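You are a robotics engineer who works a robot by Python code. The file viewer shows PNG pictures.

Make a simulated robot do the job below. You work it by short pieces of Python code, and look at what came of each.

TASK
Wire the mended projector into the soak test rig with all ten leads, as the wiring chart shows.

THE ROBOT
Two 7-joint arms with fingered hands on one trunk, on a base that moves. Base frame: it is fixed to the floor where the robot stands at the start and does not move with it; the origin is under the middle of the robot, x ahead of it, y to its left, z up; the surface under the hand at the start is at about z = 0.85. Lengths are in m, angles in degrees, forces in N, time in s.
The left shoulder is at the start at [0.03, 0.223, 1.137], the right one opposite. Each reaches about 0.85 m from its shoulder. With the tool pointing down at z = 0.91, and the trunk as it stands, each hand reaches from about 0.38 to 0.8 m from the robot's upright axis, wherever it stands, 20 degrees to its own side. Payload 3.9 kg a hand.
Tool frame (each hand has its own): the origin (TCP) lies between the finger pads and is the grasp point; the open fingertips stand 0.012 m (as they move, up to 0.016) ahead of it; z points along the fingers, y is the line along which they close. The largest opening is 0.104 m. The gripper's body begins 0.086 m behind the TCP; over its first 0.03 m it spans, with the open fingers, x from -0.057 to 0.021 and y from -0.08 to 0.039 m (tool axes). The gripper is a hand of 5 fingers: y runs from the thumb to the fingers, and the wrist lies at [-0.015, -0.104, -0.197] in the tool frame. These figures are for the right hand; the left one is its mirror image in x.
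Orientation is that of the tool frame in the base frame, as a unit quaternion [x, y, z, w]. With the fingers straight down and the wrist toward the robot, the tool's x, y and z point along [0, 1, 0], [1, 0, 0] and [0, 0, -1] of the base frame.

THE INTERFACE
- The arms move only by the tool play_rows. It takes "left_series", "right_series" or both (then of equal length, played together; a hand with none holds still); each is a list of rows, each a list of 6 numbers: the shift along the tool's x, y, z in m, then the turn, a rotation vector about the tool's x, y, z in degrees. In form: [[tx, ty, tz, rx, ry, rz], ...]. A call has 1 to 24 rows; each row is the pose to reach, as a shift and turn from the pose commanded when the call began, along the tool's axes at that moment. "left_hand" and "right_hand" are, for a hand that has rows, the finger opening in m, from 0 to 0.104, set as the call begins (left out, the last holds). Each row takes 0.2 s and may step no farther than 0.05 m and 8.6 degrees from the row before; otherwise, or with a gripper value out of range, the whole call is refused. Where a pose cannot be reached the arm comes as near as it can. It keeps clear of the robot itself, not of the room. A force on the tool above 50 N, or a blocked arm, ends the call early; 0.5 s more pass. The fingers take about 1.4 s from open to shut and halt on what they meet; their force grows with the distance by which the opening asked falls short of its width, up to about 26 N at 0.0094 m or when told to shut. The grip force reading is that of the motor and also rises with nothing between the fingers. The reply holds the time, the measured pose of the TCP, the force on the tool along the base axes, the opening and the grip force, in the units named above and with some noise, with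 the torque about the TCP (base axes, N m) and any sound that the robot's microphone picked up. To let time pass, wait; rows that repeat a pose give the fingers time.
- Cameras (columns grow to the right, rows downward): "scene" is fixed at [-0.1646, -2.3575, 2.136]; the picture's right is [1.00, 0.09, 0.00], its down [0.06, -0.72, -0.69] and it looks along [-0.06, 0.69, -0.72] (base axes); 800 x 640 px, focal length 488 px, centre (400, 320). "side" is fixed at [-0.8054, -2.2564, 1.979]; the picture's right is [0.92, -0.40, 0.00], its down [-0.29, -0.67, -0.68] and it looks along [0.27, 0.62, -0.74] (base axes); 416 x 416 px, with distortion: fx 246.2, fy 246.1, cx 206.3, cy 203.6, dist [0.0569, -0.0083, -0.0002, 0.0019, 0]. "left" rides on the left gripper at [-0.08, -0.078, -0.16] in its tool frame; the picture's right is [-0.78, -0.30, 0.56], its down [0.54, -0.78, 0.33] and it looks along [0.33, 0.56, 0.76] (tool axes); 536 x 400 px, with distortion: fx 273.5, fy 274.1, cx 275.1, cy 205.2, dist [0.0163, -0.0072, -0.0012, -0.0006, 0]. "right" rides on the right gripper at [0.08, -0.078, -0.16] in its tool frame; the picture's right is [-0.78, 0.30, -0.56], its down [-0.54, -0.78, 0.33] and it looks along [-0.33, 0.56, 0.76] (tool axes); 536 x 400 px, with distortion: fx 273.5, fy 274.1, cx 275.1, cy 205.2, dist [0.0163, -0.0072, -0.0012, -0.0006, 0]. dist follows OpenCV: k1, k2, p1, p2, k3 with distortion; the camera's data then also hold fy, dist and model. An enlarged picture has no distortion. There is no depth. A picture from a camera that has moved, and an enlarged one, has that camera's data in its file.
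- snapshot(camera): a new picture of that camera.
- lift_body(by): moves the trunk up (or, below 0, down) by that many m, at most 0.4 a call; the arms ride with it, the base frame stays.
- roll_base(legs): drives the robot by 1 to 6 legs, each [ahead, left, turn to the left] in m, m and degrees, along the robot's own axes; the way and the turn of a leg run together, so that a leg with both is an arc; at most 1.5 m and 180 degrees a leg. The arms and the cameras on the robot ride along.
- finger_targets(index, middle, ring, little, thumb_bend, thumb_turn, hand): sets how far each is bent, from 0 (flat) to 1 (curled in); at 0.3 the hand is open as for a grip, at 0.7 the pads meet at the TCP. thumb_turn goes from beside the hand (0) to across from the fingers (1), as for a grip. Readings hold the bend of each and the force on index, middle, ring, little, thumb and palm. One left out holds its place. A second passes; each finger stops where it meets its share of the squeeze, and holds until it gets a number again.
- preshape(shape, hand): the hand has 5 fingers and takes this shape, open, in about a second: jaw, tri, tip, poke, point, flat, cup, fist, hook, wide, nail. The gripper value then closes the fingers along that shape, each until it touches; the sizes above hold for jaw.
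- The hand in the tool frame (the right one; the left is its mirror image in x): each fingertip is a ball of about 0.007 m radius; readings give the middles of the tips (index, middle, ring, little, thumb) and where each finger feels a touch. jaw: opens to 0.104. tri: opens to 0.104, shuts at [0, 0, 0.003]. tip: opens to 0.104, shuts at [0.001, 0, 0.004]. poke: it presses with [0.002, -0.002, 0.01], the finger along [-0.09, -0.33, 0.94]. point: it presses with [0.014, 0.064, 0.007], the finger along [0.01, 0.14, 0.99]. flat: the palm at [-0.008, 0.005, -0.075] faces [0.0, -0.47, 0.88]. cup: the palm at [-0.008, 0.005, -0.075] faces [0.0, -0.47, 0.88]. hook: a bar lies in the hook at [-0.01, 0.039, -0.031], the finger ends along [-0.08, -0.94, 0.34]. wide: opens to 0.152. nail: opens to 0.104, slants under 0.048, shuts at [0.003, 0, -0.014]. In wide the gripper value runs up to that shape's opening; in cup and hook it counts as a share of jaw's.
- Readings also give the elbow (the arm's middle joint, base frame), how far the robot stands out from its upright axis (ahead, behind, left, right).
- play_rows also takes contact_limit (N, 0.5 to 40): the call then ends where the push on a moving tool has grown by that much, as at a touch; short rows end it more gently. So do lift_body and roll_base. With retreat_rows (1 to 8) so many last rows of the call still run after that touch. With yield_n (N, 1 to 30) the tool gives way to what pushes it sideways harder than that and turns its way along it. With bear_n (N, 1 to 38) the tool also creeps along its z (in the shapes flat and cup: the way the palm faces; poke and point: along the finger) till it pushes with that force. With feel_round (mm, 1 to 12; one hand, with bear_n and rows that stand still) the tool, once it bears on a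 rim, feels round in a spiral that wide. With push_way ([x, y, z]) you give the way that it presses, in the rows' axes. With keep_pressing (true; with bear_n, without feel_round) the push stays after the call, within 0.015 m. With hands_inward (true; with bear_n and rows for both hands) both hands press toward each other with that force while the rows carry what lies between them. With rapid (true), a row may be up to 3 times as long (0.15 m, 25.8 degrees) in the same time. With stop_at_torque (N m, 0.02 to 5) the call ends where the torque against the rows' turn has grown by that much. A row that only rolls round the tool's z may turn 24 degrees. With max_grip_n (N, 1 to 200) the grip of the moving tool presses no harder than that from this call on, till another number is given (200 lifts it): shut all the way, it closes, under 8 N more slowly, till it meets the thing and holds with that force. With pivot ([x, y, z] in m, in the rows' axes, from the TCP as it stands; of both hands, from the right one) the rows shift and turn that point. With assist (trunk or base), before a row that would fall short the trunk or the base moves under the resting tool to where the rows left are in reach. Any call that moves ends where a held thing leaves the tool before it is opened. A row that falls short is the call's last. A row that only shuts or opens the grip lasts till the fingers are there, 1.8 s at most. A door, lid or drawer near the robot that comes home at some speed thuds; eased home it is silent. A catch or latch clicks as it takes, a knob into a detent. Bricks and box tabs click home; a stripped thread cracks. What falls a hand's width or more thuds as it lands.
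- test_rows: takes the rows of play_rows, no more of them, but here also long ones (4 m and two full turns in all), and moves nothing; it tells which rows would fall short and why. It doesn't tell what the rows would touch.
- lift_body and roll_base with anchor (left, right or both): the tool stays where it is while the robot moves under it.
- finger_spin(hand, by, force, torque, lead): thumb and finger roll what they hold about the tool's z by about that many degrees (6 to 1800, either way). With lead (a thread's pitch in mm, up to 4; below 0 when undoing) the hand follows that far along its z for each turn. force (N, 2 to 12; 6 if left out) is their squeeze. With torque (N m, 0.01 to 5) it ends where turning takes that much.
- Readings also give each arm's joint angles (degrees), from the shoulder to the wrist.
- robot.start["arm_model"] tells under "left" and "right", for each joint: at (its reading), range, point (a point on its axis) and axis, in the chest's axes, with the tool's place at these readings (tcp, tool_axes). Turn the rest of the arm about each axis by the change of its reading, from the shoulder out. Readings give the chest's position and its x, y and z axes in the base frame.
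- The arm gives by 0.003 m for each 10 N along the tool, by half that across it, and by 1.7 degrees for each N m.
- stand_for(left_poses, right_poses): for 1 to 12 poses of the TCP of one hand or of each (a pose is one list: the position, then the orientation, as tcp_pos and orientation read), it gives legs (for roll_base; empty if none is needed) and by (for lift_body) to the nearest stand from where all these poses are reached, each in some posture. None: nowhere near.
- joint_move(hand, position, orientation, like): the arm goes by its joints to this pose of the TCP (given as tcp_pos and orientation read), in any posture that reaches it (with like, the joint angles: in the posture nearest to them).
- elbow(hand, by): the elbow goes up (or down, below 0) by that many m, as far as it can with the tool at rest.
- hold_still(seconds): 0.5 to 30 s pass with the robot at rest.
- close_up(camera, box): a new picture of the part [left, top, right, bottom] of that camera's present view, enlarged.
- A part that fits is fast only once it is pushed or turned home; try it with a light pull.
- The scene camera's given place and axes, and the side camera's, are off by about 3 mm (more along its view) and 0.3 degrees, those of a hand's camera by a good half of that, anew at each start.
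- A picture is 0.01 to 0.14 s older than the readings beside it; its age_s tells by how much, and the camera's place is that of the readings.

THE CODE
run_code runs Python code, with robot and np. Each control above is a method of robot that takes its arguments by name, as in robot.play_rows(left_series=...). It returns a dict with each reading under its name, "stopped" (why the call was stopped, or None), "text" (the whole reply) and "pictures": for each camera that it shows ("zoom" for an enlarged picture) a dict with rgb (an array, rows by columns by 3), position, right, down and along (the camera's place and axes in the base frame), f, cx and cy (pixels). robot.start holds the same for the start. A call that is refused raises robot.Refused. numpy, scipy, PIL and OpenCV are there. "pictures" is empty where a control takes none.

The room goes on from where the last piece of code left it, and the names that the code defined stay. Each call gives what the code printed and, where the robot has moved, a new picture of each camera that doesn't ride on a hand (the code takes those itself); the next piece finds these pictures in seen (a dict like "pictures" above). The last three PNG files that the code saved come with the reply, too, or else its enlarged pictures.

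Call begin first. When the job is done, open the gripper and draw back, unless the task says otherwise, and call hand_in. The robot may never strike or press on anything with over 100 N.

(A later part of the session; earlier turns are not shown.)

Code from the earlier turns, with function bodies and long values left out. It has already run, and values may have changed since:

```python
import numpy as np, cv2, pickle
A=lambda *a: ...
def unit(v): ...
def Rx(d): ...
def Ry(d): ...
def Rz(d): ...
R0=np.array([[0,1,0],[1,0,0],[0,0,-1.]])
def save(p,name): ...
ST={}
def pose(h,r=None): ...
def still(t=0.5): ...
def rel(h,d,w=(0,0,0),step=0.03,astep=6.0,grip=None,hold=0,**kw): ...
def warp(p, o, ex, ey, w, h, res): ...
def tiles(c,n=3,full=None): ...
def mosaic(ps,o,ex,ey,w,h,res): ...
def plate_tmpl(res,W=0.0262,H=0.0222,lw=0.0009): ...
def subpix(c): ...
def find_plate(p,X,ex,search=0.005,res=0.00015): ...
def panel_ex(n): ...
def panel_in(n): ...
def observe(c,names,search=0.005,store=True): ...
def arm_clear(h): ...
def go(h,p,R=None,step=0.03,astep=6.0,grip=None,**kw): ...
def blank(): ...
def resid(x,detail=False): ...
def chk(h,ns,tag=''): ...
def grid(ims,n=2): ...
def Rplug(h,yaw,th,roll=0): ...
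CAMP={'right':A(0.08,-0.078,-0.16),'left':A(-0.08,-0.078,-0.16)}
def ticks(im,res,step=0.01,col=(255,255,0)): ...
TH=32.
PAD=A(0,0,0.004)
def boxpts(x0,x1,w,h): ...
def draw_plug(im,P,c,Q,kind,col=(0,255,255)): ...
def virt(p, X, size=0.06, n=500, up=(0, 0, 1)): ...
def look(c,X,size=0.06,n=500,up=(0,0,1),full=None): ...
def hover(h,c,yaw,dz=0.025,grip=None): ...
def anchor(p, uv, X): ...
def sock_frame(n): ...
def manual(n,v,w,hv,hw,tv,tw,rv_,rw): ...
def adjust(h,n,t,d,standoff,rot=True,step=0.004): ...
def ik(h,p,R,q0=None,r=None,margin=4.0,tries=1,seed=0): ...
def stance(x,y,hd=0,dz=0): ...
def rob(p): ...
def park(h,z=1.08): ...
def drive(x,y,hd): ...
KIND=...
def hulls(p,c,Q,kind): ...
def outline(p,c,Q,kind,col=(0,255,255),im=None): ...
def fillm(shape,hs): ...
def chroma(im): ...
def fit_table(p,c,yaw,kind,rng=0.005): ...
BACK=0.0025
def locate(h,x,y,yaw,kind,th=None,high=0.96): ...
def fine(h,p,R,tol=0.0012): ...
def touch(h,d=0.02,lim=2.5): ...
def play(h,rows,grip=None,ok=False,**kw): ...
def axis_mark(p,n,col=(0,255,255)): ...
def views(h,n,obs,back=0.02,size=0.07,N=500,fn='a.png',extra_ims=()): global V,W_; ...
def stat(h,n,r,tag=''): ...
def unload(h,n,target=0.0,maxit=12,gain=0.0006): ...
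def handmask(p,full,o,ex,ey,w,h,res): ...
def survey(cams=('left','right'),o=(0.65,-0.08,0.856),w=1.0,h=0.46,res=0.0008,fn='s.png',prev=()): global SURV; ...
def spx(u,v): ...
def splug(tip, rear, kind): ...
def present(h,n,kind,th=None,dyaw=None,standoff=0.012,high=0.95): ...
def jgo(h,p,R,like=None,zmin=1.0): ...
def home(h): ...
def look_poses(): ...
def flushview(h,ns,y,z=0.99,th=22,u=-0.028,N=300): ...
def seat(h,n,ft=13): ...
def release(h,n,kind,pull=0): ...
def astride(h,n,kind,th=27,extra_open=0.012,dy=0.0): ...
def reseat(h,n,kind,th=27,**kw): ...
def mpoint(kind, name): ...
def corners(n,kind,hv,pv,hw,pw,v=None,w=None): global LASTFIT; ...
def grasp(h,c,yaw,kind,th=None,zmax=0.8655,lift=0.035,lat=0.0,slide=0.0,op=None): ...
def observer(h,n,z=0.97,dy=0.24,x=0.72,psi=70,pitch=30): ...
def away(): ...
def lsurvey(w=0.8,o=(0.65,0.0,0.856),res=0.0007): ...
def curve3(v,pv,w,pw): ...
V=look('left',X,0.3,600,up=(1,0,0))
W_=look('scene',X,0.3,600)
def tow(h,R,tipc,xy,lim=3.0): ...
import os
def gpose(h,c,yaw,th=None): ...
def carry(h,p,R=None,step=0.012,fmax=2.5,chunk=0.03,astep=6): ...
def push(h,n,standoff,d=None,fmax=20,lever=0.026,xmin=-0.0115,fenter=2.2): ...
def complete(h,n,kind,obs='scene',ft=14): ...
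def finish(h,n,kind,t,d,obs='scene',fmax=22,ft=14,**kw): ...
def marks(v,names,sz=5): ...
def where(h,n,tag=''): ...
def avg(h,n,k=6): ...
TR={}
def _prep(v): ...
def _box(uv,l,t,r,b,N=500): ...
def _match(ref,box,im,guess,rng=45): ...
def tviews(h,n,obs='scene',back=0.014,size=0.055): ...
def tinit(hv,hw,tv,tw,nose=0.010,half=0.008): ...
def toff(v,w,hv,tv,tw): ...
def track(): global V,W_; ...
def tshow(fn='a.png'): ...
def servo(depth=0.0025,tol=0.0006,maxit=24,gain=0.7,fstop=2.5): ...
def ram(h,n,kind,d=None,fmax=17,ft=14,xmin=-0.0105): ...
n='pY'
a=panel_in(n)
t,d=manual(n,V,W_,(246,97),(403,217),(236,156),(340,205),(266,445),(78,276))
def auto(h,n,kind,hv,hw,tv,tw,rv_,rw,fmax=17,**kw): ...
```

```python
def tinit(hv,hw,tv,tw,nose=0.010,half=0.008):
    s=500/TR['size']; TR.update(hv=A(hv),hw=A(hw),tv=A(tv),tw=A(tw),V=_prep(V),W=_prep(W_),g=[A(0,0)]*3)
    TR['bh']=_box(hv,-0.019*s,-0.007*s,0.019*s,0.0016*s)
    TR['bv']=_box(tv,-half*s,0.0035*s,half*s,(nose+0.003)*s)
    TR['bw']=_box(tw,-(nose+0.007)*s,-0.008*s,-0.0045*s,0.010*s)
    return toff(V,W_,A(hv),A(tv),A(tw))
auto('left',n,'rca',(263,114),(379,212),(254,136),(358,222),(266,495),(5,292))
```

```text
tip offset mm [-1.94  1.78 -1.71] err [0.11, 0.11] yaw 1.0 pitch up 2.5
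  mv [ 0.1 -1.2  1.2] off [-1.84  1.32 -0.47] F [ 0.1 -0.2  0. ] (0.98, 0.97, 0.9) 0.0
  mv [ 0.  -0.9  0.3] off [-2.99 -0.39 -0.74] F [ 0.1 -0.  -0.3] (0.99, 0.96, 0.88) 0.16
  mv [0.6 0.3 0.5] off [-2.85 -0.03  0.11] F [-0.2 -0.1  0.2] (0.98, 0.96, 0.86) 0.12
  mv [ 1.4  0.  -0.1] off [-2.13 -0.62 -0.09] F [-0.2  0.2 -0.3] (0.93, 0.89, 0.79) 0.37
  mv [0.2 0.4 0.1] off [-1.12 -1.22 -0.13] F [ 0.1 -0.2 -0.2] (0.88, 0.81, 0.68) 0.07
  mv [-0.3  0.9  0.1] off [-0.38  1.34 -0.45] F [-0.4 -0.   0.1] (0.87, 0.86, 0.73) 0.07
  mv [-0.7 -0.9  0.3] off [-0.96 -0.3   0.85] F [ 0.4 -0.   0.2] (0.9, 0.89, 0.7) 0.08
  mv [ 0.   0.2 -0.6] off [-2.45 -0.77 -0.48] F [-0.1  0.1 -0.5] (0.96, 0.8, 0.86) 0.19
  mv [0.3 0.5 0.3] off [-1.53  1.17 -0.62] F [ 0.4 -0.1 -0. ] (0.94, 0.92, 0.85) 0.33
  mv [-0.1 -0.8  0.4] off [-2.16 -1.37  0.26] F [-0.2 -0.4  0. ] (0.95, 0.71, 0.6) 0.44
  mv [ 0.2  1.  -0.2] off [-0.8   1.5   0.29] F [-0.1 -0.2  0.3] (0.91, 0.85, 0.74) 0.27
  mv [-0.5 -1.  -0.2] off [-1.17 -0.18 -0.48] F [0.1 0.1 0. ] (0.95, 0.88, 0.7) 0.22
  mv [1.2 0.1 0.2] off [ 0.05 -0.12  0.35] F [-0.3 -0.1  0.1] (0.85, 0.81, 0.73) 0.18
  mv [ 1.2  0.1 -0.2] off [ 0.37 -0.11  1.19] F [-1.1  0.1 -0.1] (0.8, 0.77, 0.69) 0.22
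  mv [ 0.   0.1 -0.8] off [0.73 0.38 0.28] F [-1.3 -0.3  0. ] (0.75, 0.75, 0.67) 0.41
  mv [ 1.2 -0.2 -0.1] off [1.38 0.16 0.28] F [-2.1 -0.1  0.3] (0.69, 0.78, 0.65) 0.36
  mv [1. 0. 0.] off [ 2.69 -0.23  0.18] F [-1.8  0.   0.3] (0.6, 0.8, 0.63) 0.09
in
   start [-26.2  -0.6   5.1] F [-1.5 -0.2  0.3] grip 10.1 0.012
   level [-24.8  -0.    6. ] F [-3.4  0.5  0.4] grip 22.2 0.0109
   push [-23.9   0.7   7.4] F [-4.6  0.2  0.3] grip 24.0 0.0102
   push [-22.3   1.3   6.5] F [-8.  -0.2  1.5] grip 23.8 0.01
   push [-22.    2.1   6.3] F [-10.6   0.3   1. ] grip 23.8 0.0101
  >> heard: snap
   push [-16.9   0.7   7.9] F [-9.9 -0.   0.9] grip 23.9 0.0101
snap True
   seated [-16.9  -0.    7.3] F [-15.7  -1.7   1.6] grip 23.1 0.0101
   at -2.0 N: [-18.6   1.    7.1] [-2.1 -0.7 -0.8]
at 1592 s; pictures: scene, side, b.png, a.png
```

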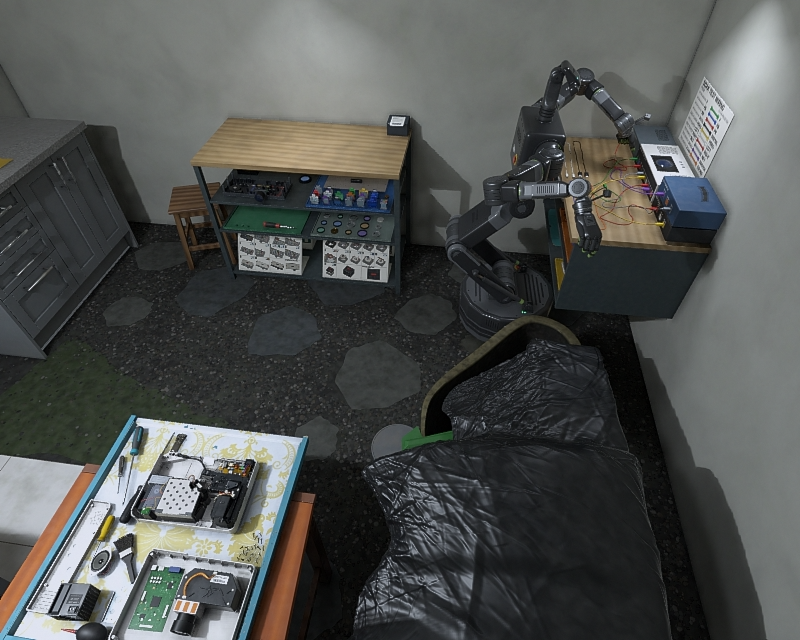

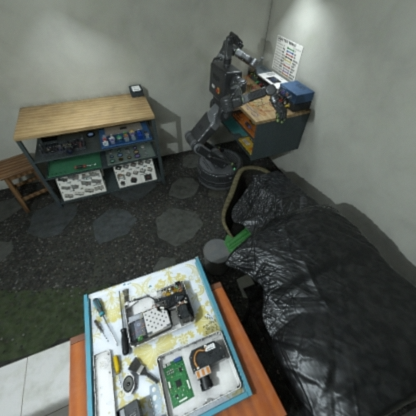

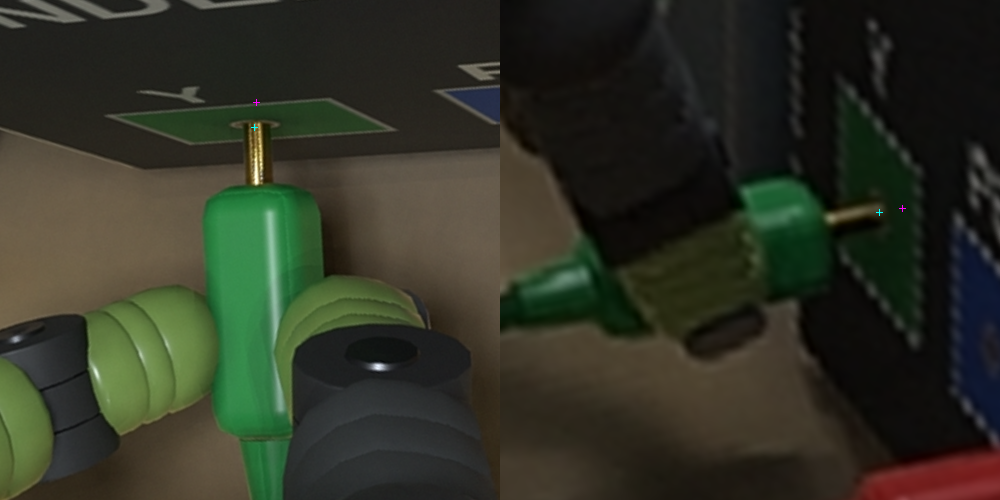

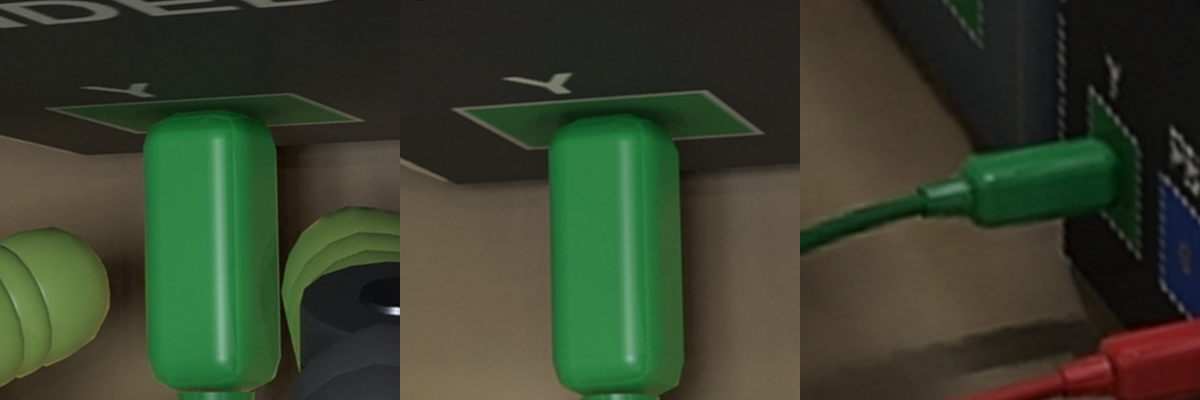

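```python
def qsurvey(ys=(-0.07,),o=(0.65,-0.1,0.856),w=0.7,res=0.0005,x=0.62,z=1.10):
    p,R=pose('left')
    if p[2]<1.0: go('left',[min(p[0],0.72),p[1],1.0],Rplug('left',-20,25))
    T=[]
    for i,y in enumerate(ys):
        go('left',[x,y,z],Ry(14)@Rx(-8)@R0); still()
        if i<len(ys)-1: T.append(tiles('left',3))
    survey(cams=('left',),o=o,w=w,h=0.46,res=res,prev=T)
qsurvey((-0.03,-0.22),o=(0.65,-0.15,0.856),w=0.75)
```

```text
at 1602 s; pictures: scene, side, s.png
```

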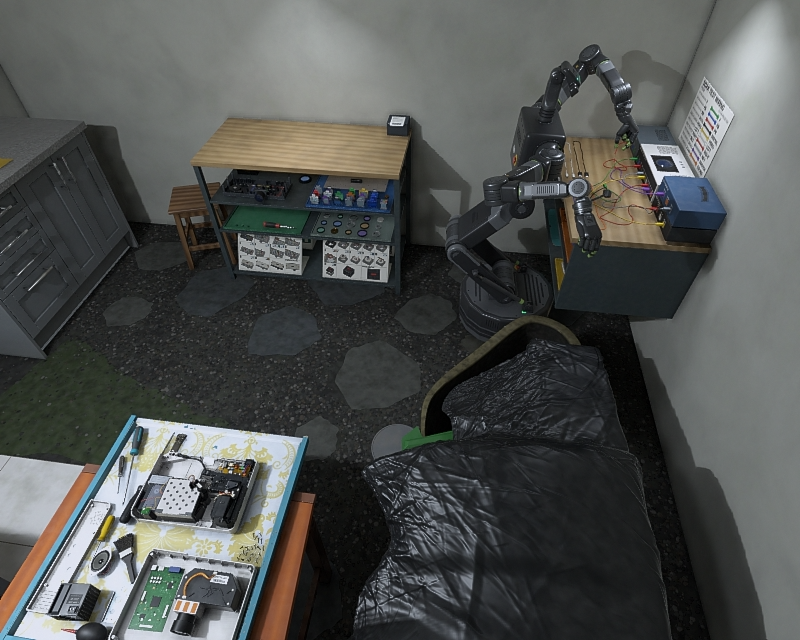

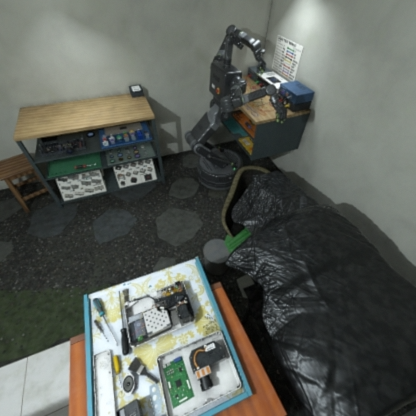

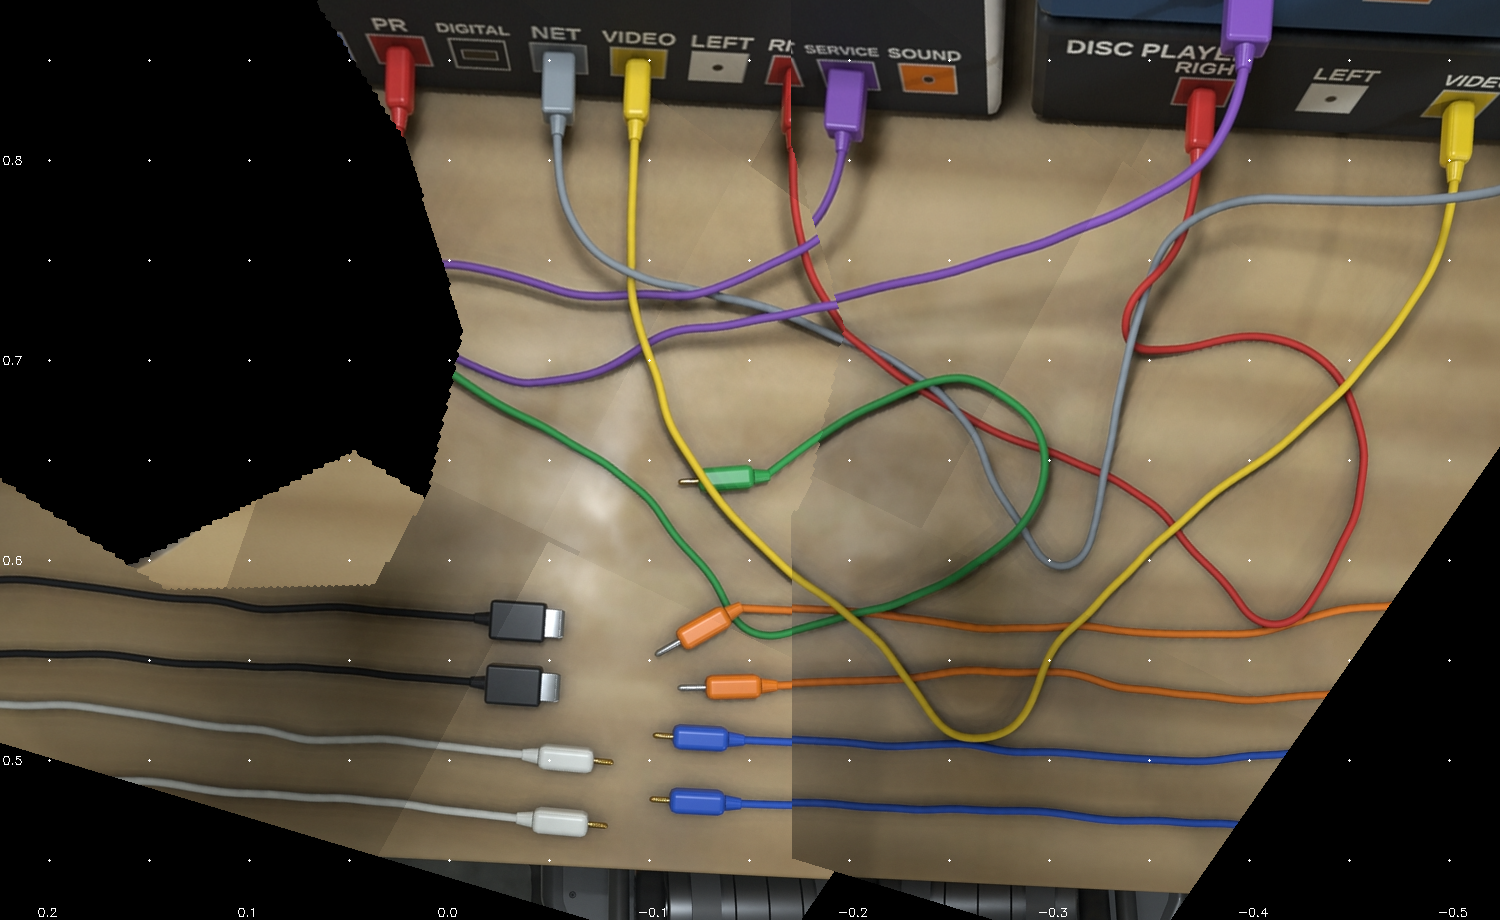

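```python
def clear_at(h,g,R,q0):
    e,q=ik(h,g,R,q0); old=ST[h+'_joint angles']; ST[h+'_joint angles']=list(q); cl=arm_clear(h); ST[h+'_joint angles']=old
    return round(float(e),2),np.round(q),cl
x,y,yaw=splug((679,482),(770,476),'rca'); print(x,y,yaw); QX=[94,1,-114,70,-57,109,77]
for hd in(yaw,85,78):
    g,R=gpose('left',A(x,y,0.856),hd); print(hd,clear_at('left',g,R,QX))
```

```text
0.6403157912139141 -0.13849783341103197 93.77228360937984
93.77228360937984 (0.0, array([  94.,    5., -115.,   68.,  -57.,  109.,   75.]), {'stack': 0.069, 'proj': 0.093, 'table': 0.131, 'lwall': 0.433, 'fwall': 0.267})
85 (0.0, array([  95.,    4., -116.,   72.,  -61.,  110.,   71.]), {'stack': 0.08, 'proj': 0.107, 'table': 0.131, 'lwall': 0.439, 'fwall': 0.286})
78 (0.0, array([  95.,    3., -116.,   75.,  -64.,  110.,   67.]), {'stack': 0.094, 'proj': 0.121, 'table': 0.131, 'lwall': 0.443, 'fwall': 0.303})
at 1602 s; pictures: none, as the robot has not moved
```

```python
go('left',[0.64,-0.16,1.02],Rplug('left',-45,18)); go('left',[0.64,-0.15,0.95],Rplug('left',0,28)); go('left',[0.64,-0.14,0.94],Rplug('left',45,30),grip=0.024)
c=A(x,y,0.856); g,R=gpose('left',c,78); off=R@CAMP['left']; off=off/off[2]*0.04
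go('left',g+off*A(0,0,1)+A(0,0.015,0),R); still()
for i in range(2):
    v=look('left',c,0.07,400,up=Rz(yaw)@A(1,0,0)); c,yaw,sc=fit_table(v,c,yaw,'rca',0.005 if i==0 else 0.002)
print(c,yaw,sc,arm_clear('left'))
save(grid([outline(v,c,Rz(yaw),'rca'),look('left',c,0.14,400,up=Rz(yaw)@A(1,0,0))]),'a.png')
```

```text
[ 0.6477 -0.1529  0.856 ] 92.13182819231791 0.996135758926686 {'stack': 0.114, 'proj': 0.15, 'table': 0.175, 'lwall': 0.444, 'fwall': 0.308}
at 1614 s; pictures: scene, side, a.png
```

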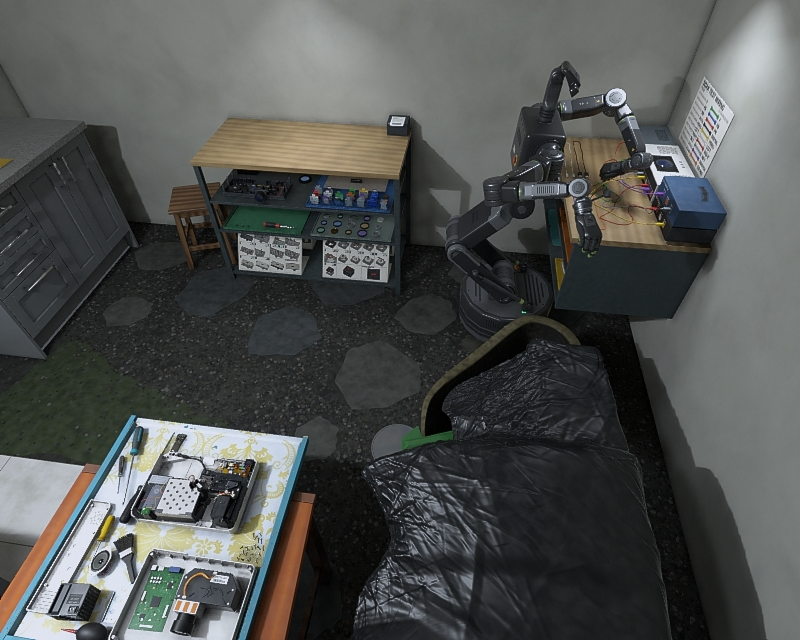

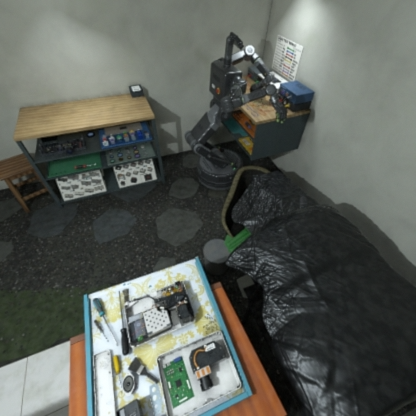

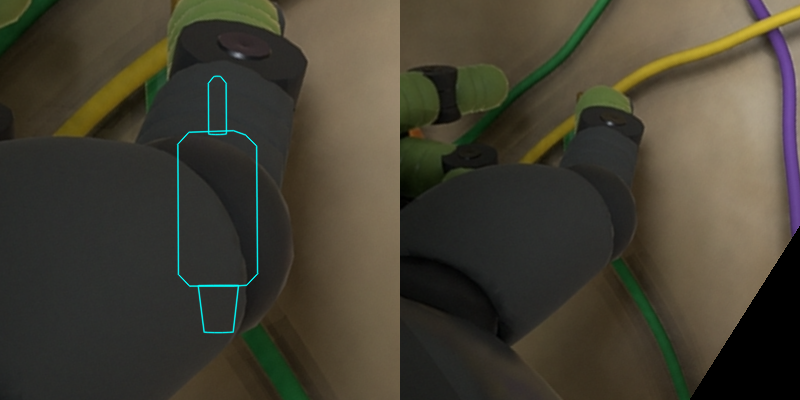

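```python
c=A(x,y,0.856); yaw=93.8
go('left',g+off,R,step=0.01); still()
for i in range(2):
    v=look('left',c,0.07,400,up=Rz(yaw)@A(1,0,0)); c,yaw,sc=fit_table(v,c,yaw,'rca',0.005 if i==0 else 0.002)
print(c,yaw,sc,arm_clear('left'))
save(grid([outline(v,c,Rz(yaw),'rca'),look('left',c,0.14,400,up=Rz(yaw)@A(1,0,0))]),'a.png')
```

```text
!! off by 0.0038 m 0.4 deg
[ 0.64   -0.1405  0.856 ] 93.86711632547971 0.6787756478697693 {'stack': 0.091, 'proj': 0.132, 'table': 0.172, 'lwall': 0.443, 'fwall': 0.287}
at 1617 s; pictures: scene, side, a.png
```

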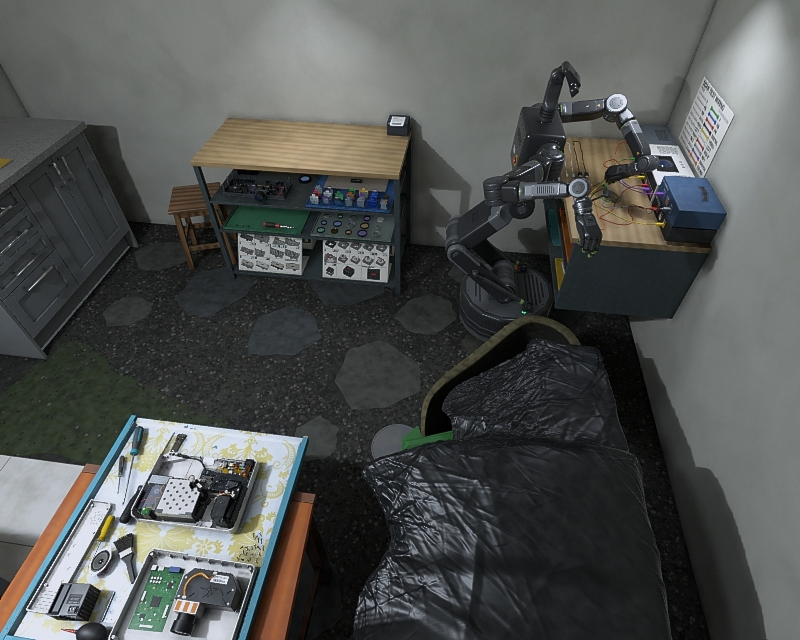

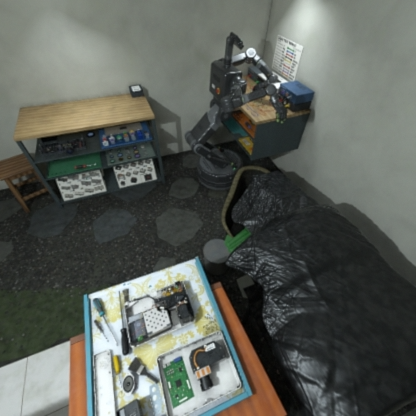

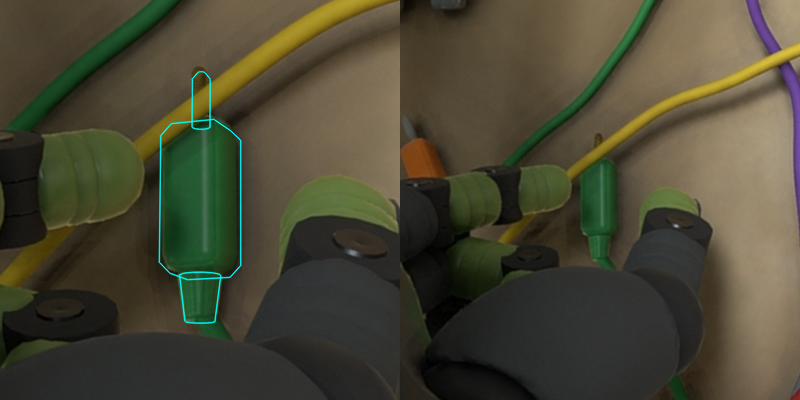

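```python
R=Rplug('left',78,TH); dv=Rz(yaw)@A(1,0,0); g=c-dv*BACK-R@PAD; g[2]=0.868
go('left',g+dv*0.044+A(0,0,0.03),R,step=0.015); go('left',g+dv*0.044,R,step=0.005); fine('left',g+dv*0.044,R)
r=rel('left',-dv*0.052,step=0.003,contact_limit=3,ok=True); print(pose('left')[0],arm_clear('left'))
r=rel('left',dv*0.008,step=0.003); still()
v=look('left',c,0.07,400,up=dv); c2,yaw2,sc=fit_table(v,c,yaw,'rca',0.004); print(c2,yaw2,sc)
save(grid([outline(v,c2,Rz(yaw2),'rca'),look('left',c,0.14,400,up=dv)]),'a.png')
```

```text
[ 0.6395 -0.154   0.8689] {'stack': 0.096, 'proj': 0.128, 'table': 0.141, 'lwall': 0.443, 'fwall': 0.305}
[ 0.6404 -0.1442  0.856 ] 128.78649996220122 0.3333062332622633
at 1629 s; pictures: scene, side, a.png
```

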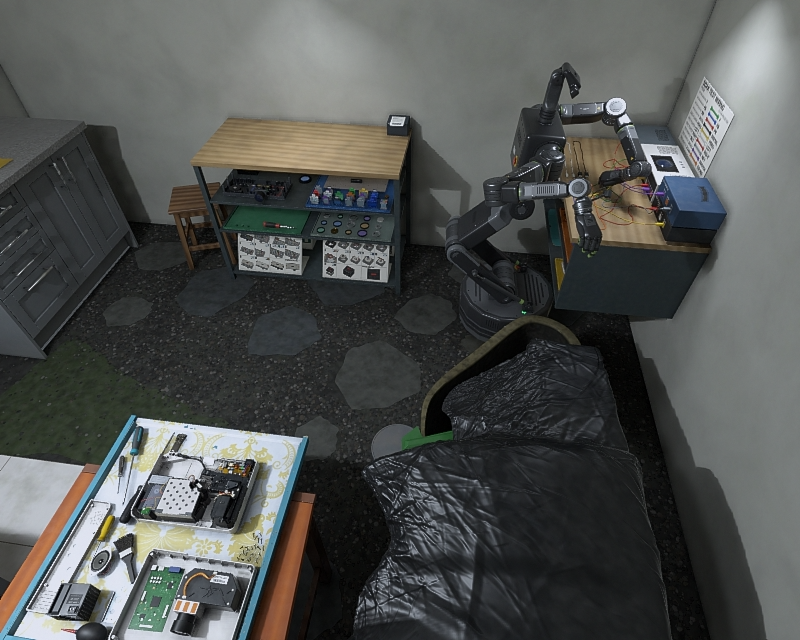

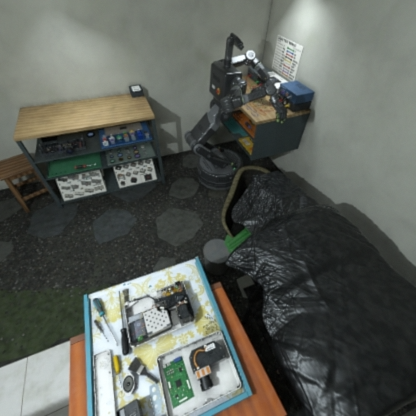

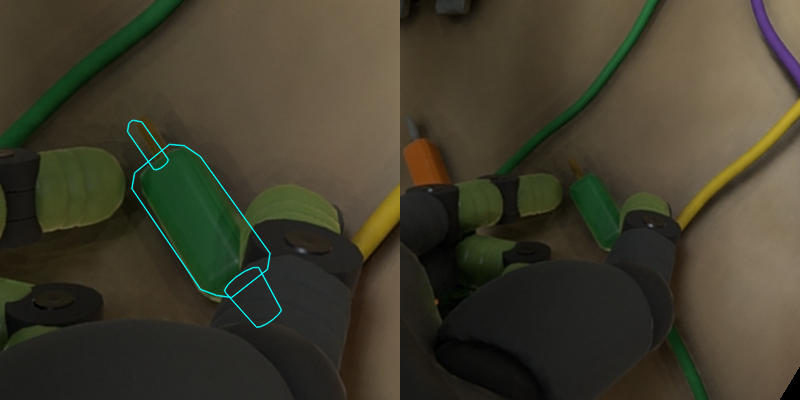

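```python
rel('left',[-0.0015,0.001,0],step=0.002,grip=0.029,hold=3); r=touch('left',0.012); print(pose('left')[0],ST['left_finger forces'])
im0=look('left',c,0.07,400,up=dv)
play('left',[[0]*6]*6,0.0,max_grip_n=200); still(); print(ST['left_finger_gap'],ST['left_finger forces'])
p,R=pose('left'); save(grid([im0,look('left',p+R@PAD,0.07,400,up=Rz(78)@A(1,0,0))]),'a.png')
```

```text
[ 0.6383 -0.1458  0.8634] [0.1, 0.0, 0.0, 0.0, 0.0, 0.0]
0.0078 [10.3, 0.0, 0.1, 0.0, 10.6, 0.0]
at 1634 s; pictures: scene, side, a.png
```

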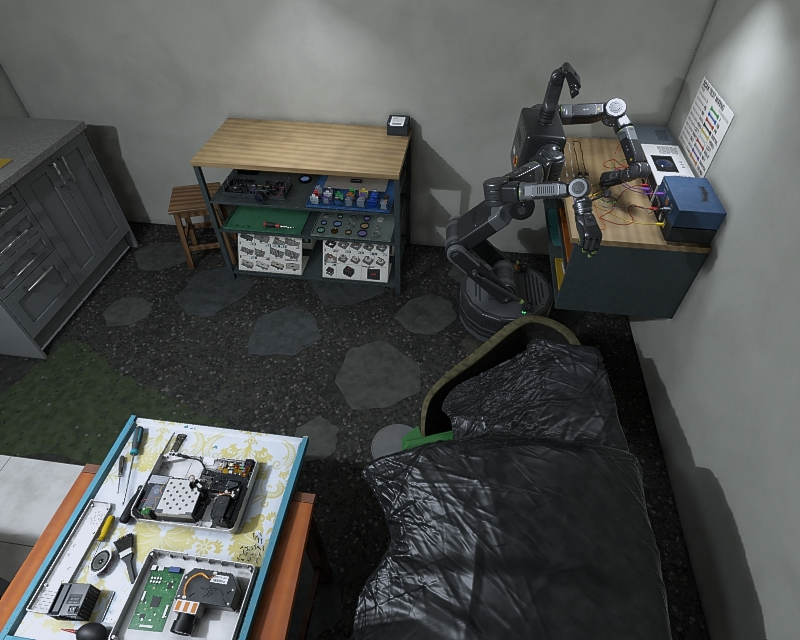

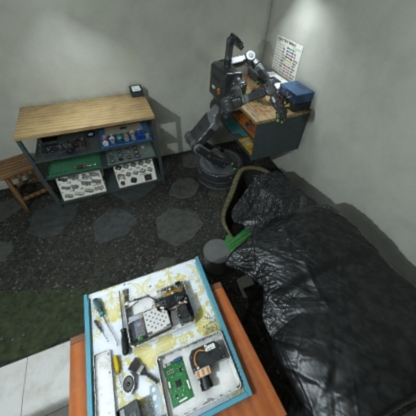

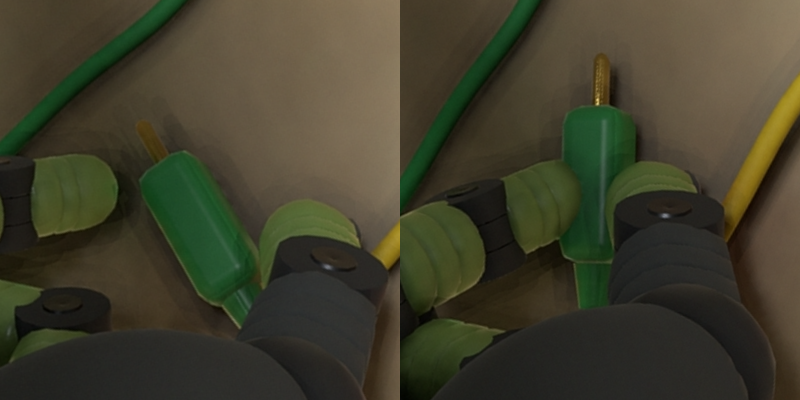

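```python
rel('left',[0,0.003,0.008],step=0.003); rel('left',[0,0.02,0.012],step=0.005); print(ST['left_finger_gap'],ST['left_finger forces'])
ok=carry('left',[0.64,-0.08,0.925],Rplug('left',72,32))
if ok: ok=carry('left',[0.66,0.03,0.93],Rplug('left',55,32))
if ok: ok=carry('left',[0.69,0.12,0.93],Rplug('left',30,32))
still(); print(ST['left_joint angles'])
w=look('scene',A(0.65,-0.08,0.87),0.5,1000); save(w['rgb'],'a.png')
```

```text
0.0078 [10.2, 0.0, 0.1, 0.1, 10.1, 0.0]
at [ 0.641 -0.08   0.925] f [0.7, 0.6, -0.1] ff 10.1
at [0.66 0.03 0.93] f [0.2, 0.3, -0.2] ff 10.2
at [0.69  0.121 0.93 ] f [0.0, -0.9, 0.4] ff 10.3
[124.1, 42.8, -139.1, 116.1, -104.8, 97.9, 17.5]
at 1650 s; pictures: scene, side, a.png
```

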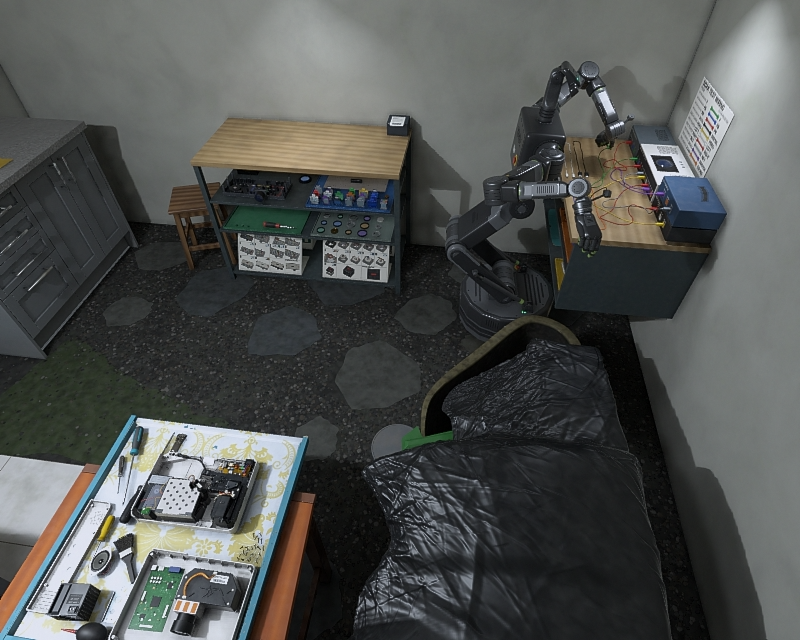

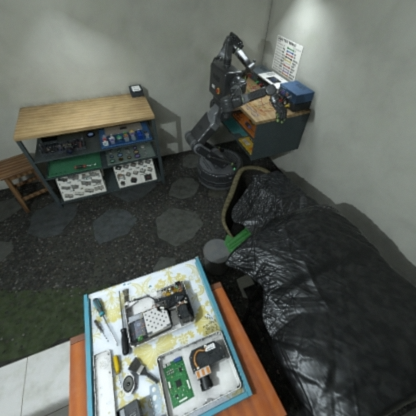

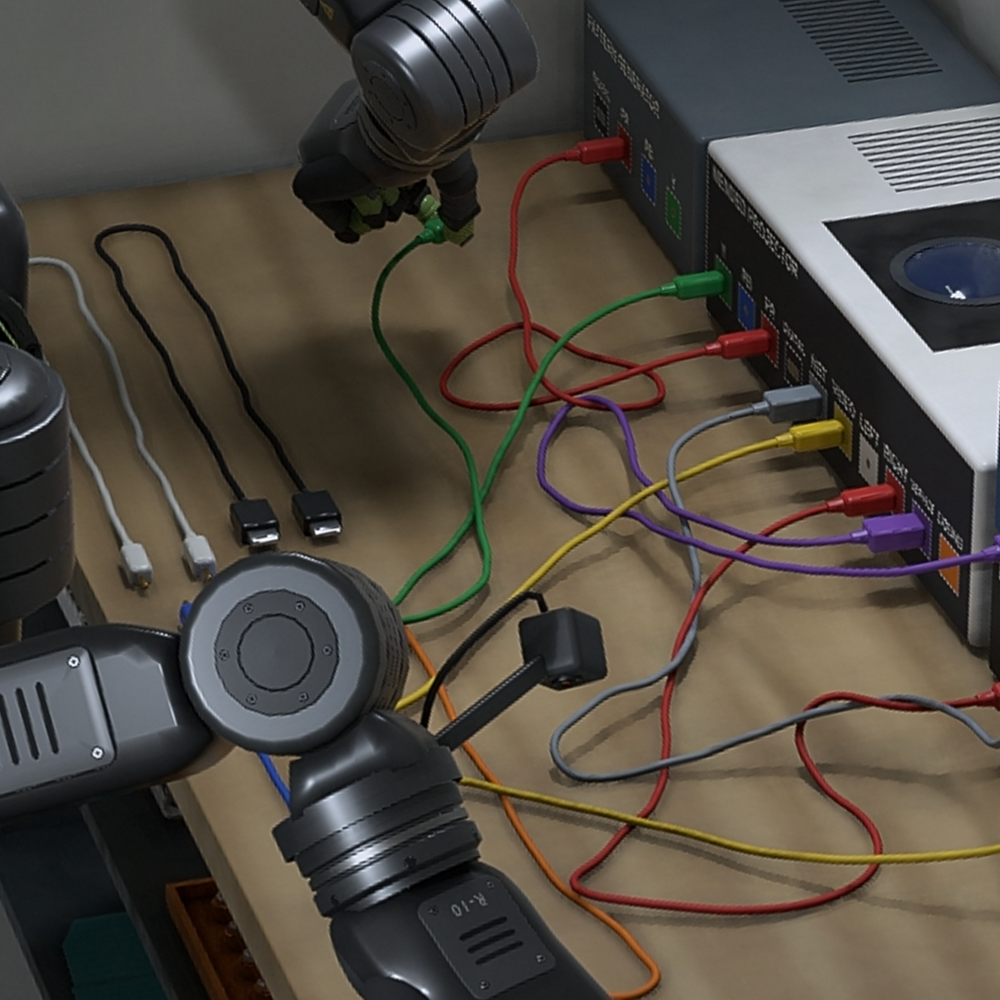

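```python
n='gY'; a=panel_in(n); F=sock_frame(n)
ok=carry('left',[0.75,0.183,0.925],Rplug('left',0,32))
present('left',n,'rca',dyaw=1,high=0.92); views('left',n,'scene',0.025,0.08)
```

```text
at [0.751 0.182 0.923] f [0.0, -0.8, -0.6] ff 10.1
presented [106.5, 59.0, -125.0, 100.6, -136.9, 74.5, -24.8] 11.1 0.0065
at 1660 s; pictures: scene, side, a.png
```

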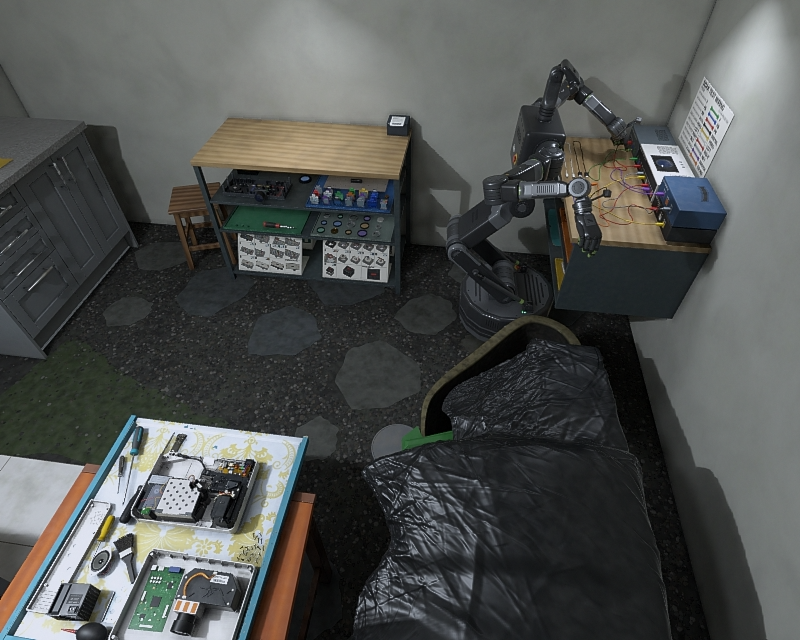

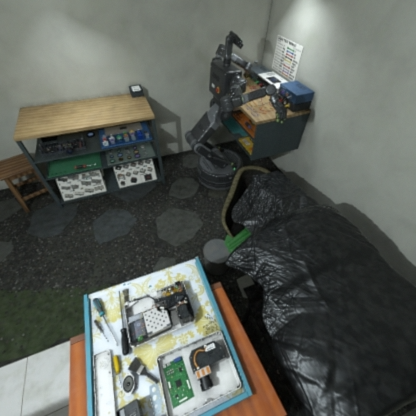

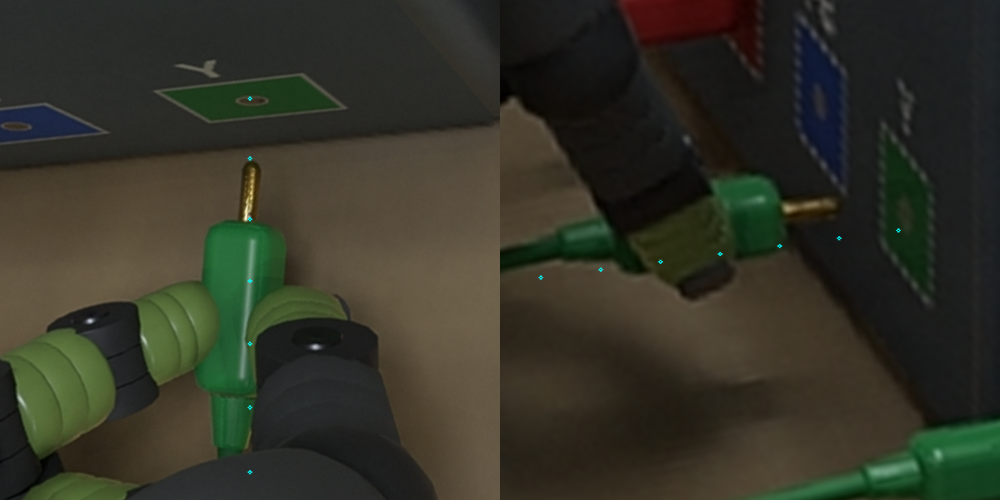

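```python
t,d=manual(n,V,W_,(252,100),(406,213),(252,160),(340,206),(231,450),(62,242))
adjust('left',n,t,unit(a+(d-a)*0.5),0.005); tviews('left',n)
```

```text
tip offset mm [-11.22  -1.38   3.41] err [0.35, 0.35] yaw -5.6 pitch up 2.5
at 1661 s; pictures: scene, side, a.png
```

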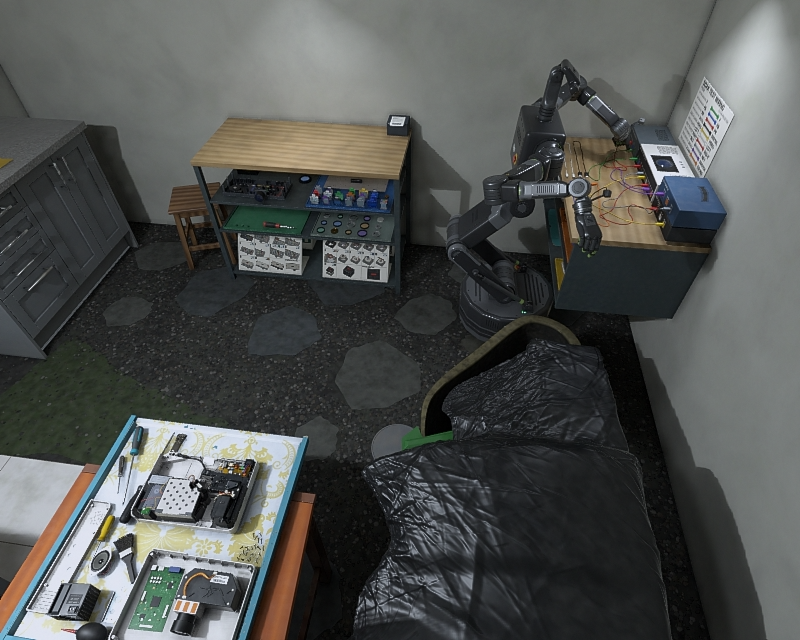

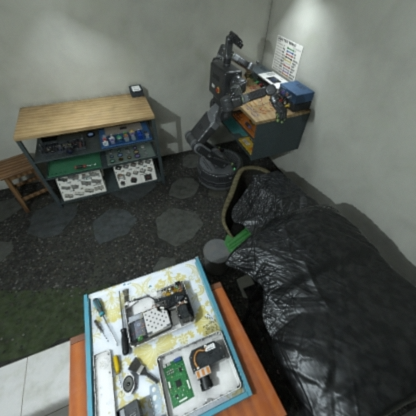

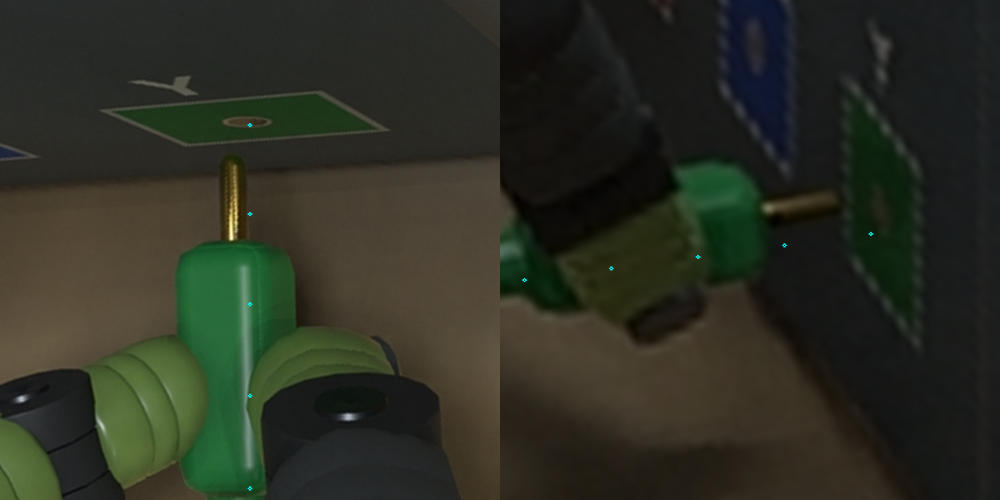

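```python
auto('left',n,'rca',(246,122),(382,211),(232,155),(342,203),(237,495),(5,263))
```

```text
tip offset mm [-4.    1.31  0.98] err [0.2, 0.2] yaw -0.3 pitch up 2.8
  mv [ 1.1 -0.9 -0.7] off [-3.81  0.79  1.23] F [ 0.3  0.2 -0.2] (0.98, 0.99, 0.95) 0.31
  mv [ 1.  -0.6 -0.9] off [-2.2  -0.05 -0.46] F [-0.3 -0.2 -0.3] (0.94, 0.98, 0.81) 0.28
  mv [1.2 0.  0.2] off [-1.24 -0.76 -0.67] F [-0.4  0.1 -0.4] (0.85, 0.96, 0.77) 0.35
  mv [0.  0.5 0.5] off [-1.24 -0.22  0.47] F [ 0.2  0.2 -0.1] (0.87, 0.95, 0.75) 0.3
  mv [ 1.2  0.1 -0.2] off [ 0.19 -0.19  0.16] F [-0.1  0.3  0. ] (0.73, 0.92, 0.8) 0.23
  mv [ 1.2  0.1 -0.1] off [ 0.58  0.11 -0.04] F [-0.7 -0.1 -0. ] (0.67, 0.92, 0.75) 0.44
  mv [ 1.2 -0.1  0. ] off [1.43 0.08 0.11] F [-1.9  0.   0.2] (0.61, 0.91, 0.79) 0.31
  mv [1. 0. 0.] off [ 1.96 -0.38  0.05] F [-1.8 -0.2  0.3] (0.52, 0.94, 0.68) 0.15
lost
at 1670 s; pictures: scene, side, a.png
```

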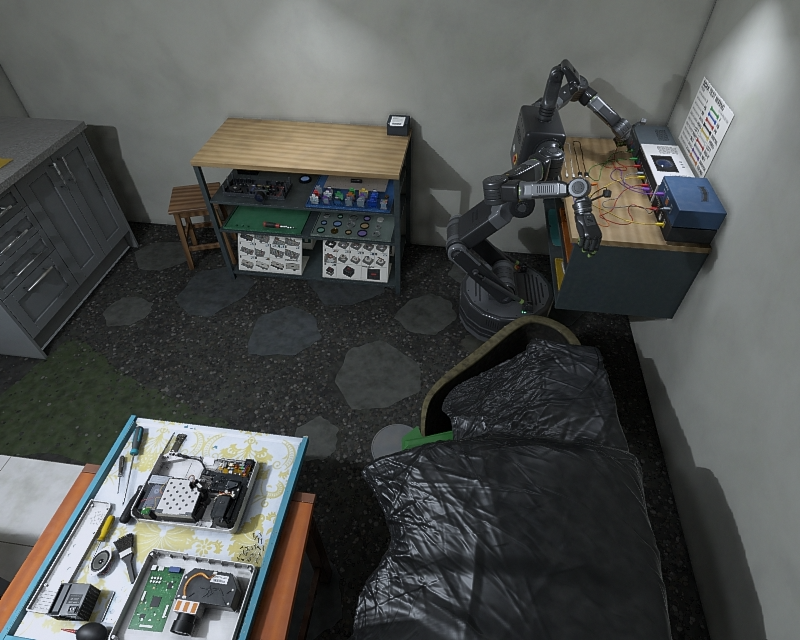

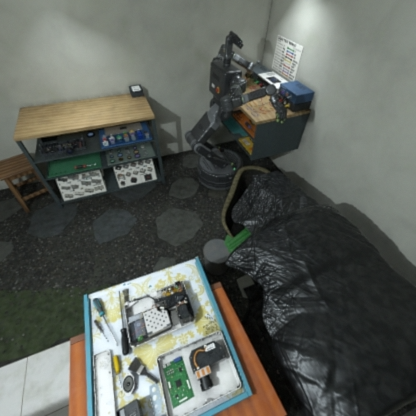

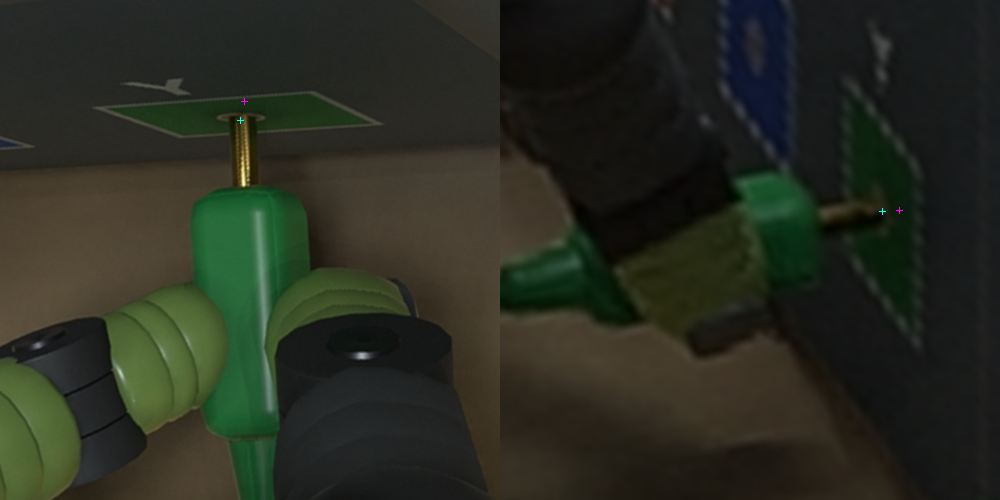

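```python
src=open('lib27.py').read(); i=src.index('def servo'); exec(src[i:].replace("if min(TR['sc'])<0.55","if min(TR['sc'][1:])<0.55 or TR['sc'][0]<0.42").replace('depth=0.0025','depth=0.0019'))
ram('left',n,'rca',None)
```

```text
start [-27.4   0.4   4.2] F [-1.6  0.2 -0. ] grip 10.1 0.0064
   push [-23.4   1.4   4.2] F [-3.1  0.2  0.3] grip 24.5 0.0058
   push [-22.1   1.5   3.6] F [-5.5  0.4  1. ] grip 24.4 0.005
   push [-20.5   2.    4.6] F [-9.6  0.3  2. ] grip 24.6 0.005
   push [-20.2   2.    4.3] F [-13.3   0.8   2.4] grip 24.6 0.0053
   push [-20.5   3.1   4.2] F [-15.1  -0.    2.8] grip 24.0 0.0053
   push [-17.6   1.6   3.8] F [-16.1  -0.    3.6] grip 24.3 0.0053
   push [-17.9   3.2   3.7] F [-14.2   0.2   3.5] grip 24.5 0.0054
force fell
snap False
at 1678 s; pictures: scene, side, a.png
```

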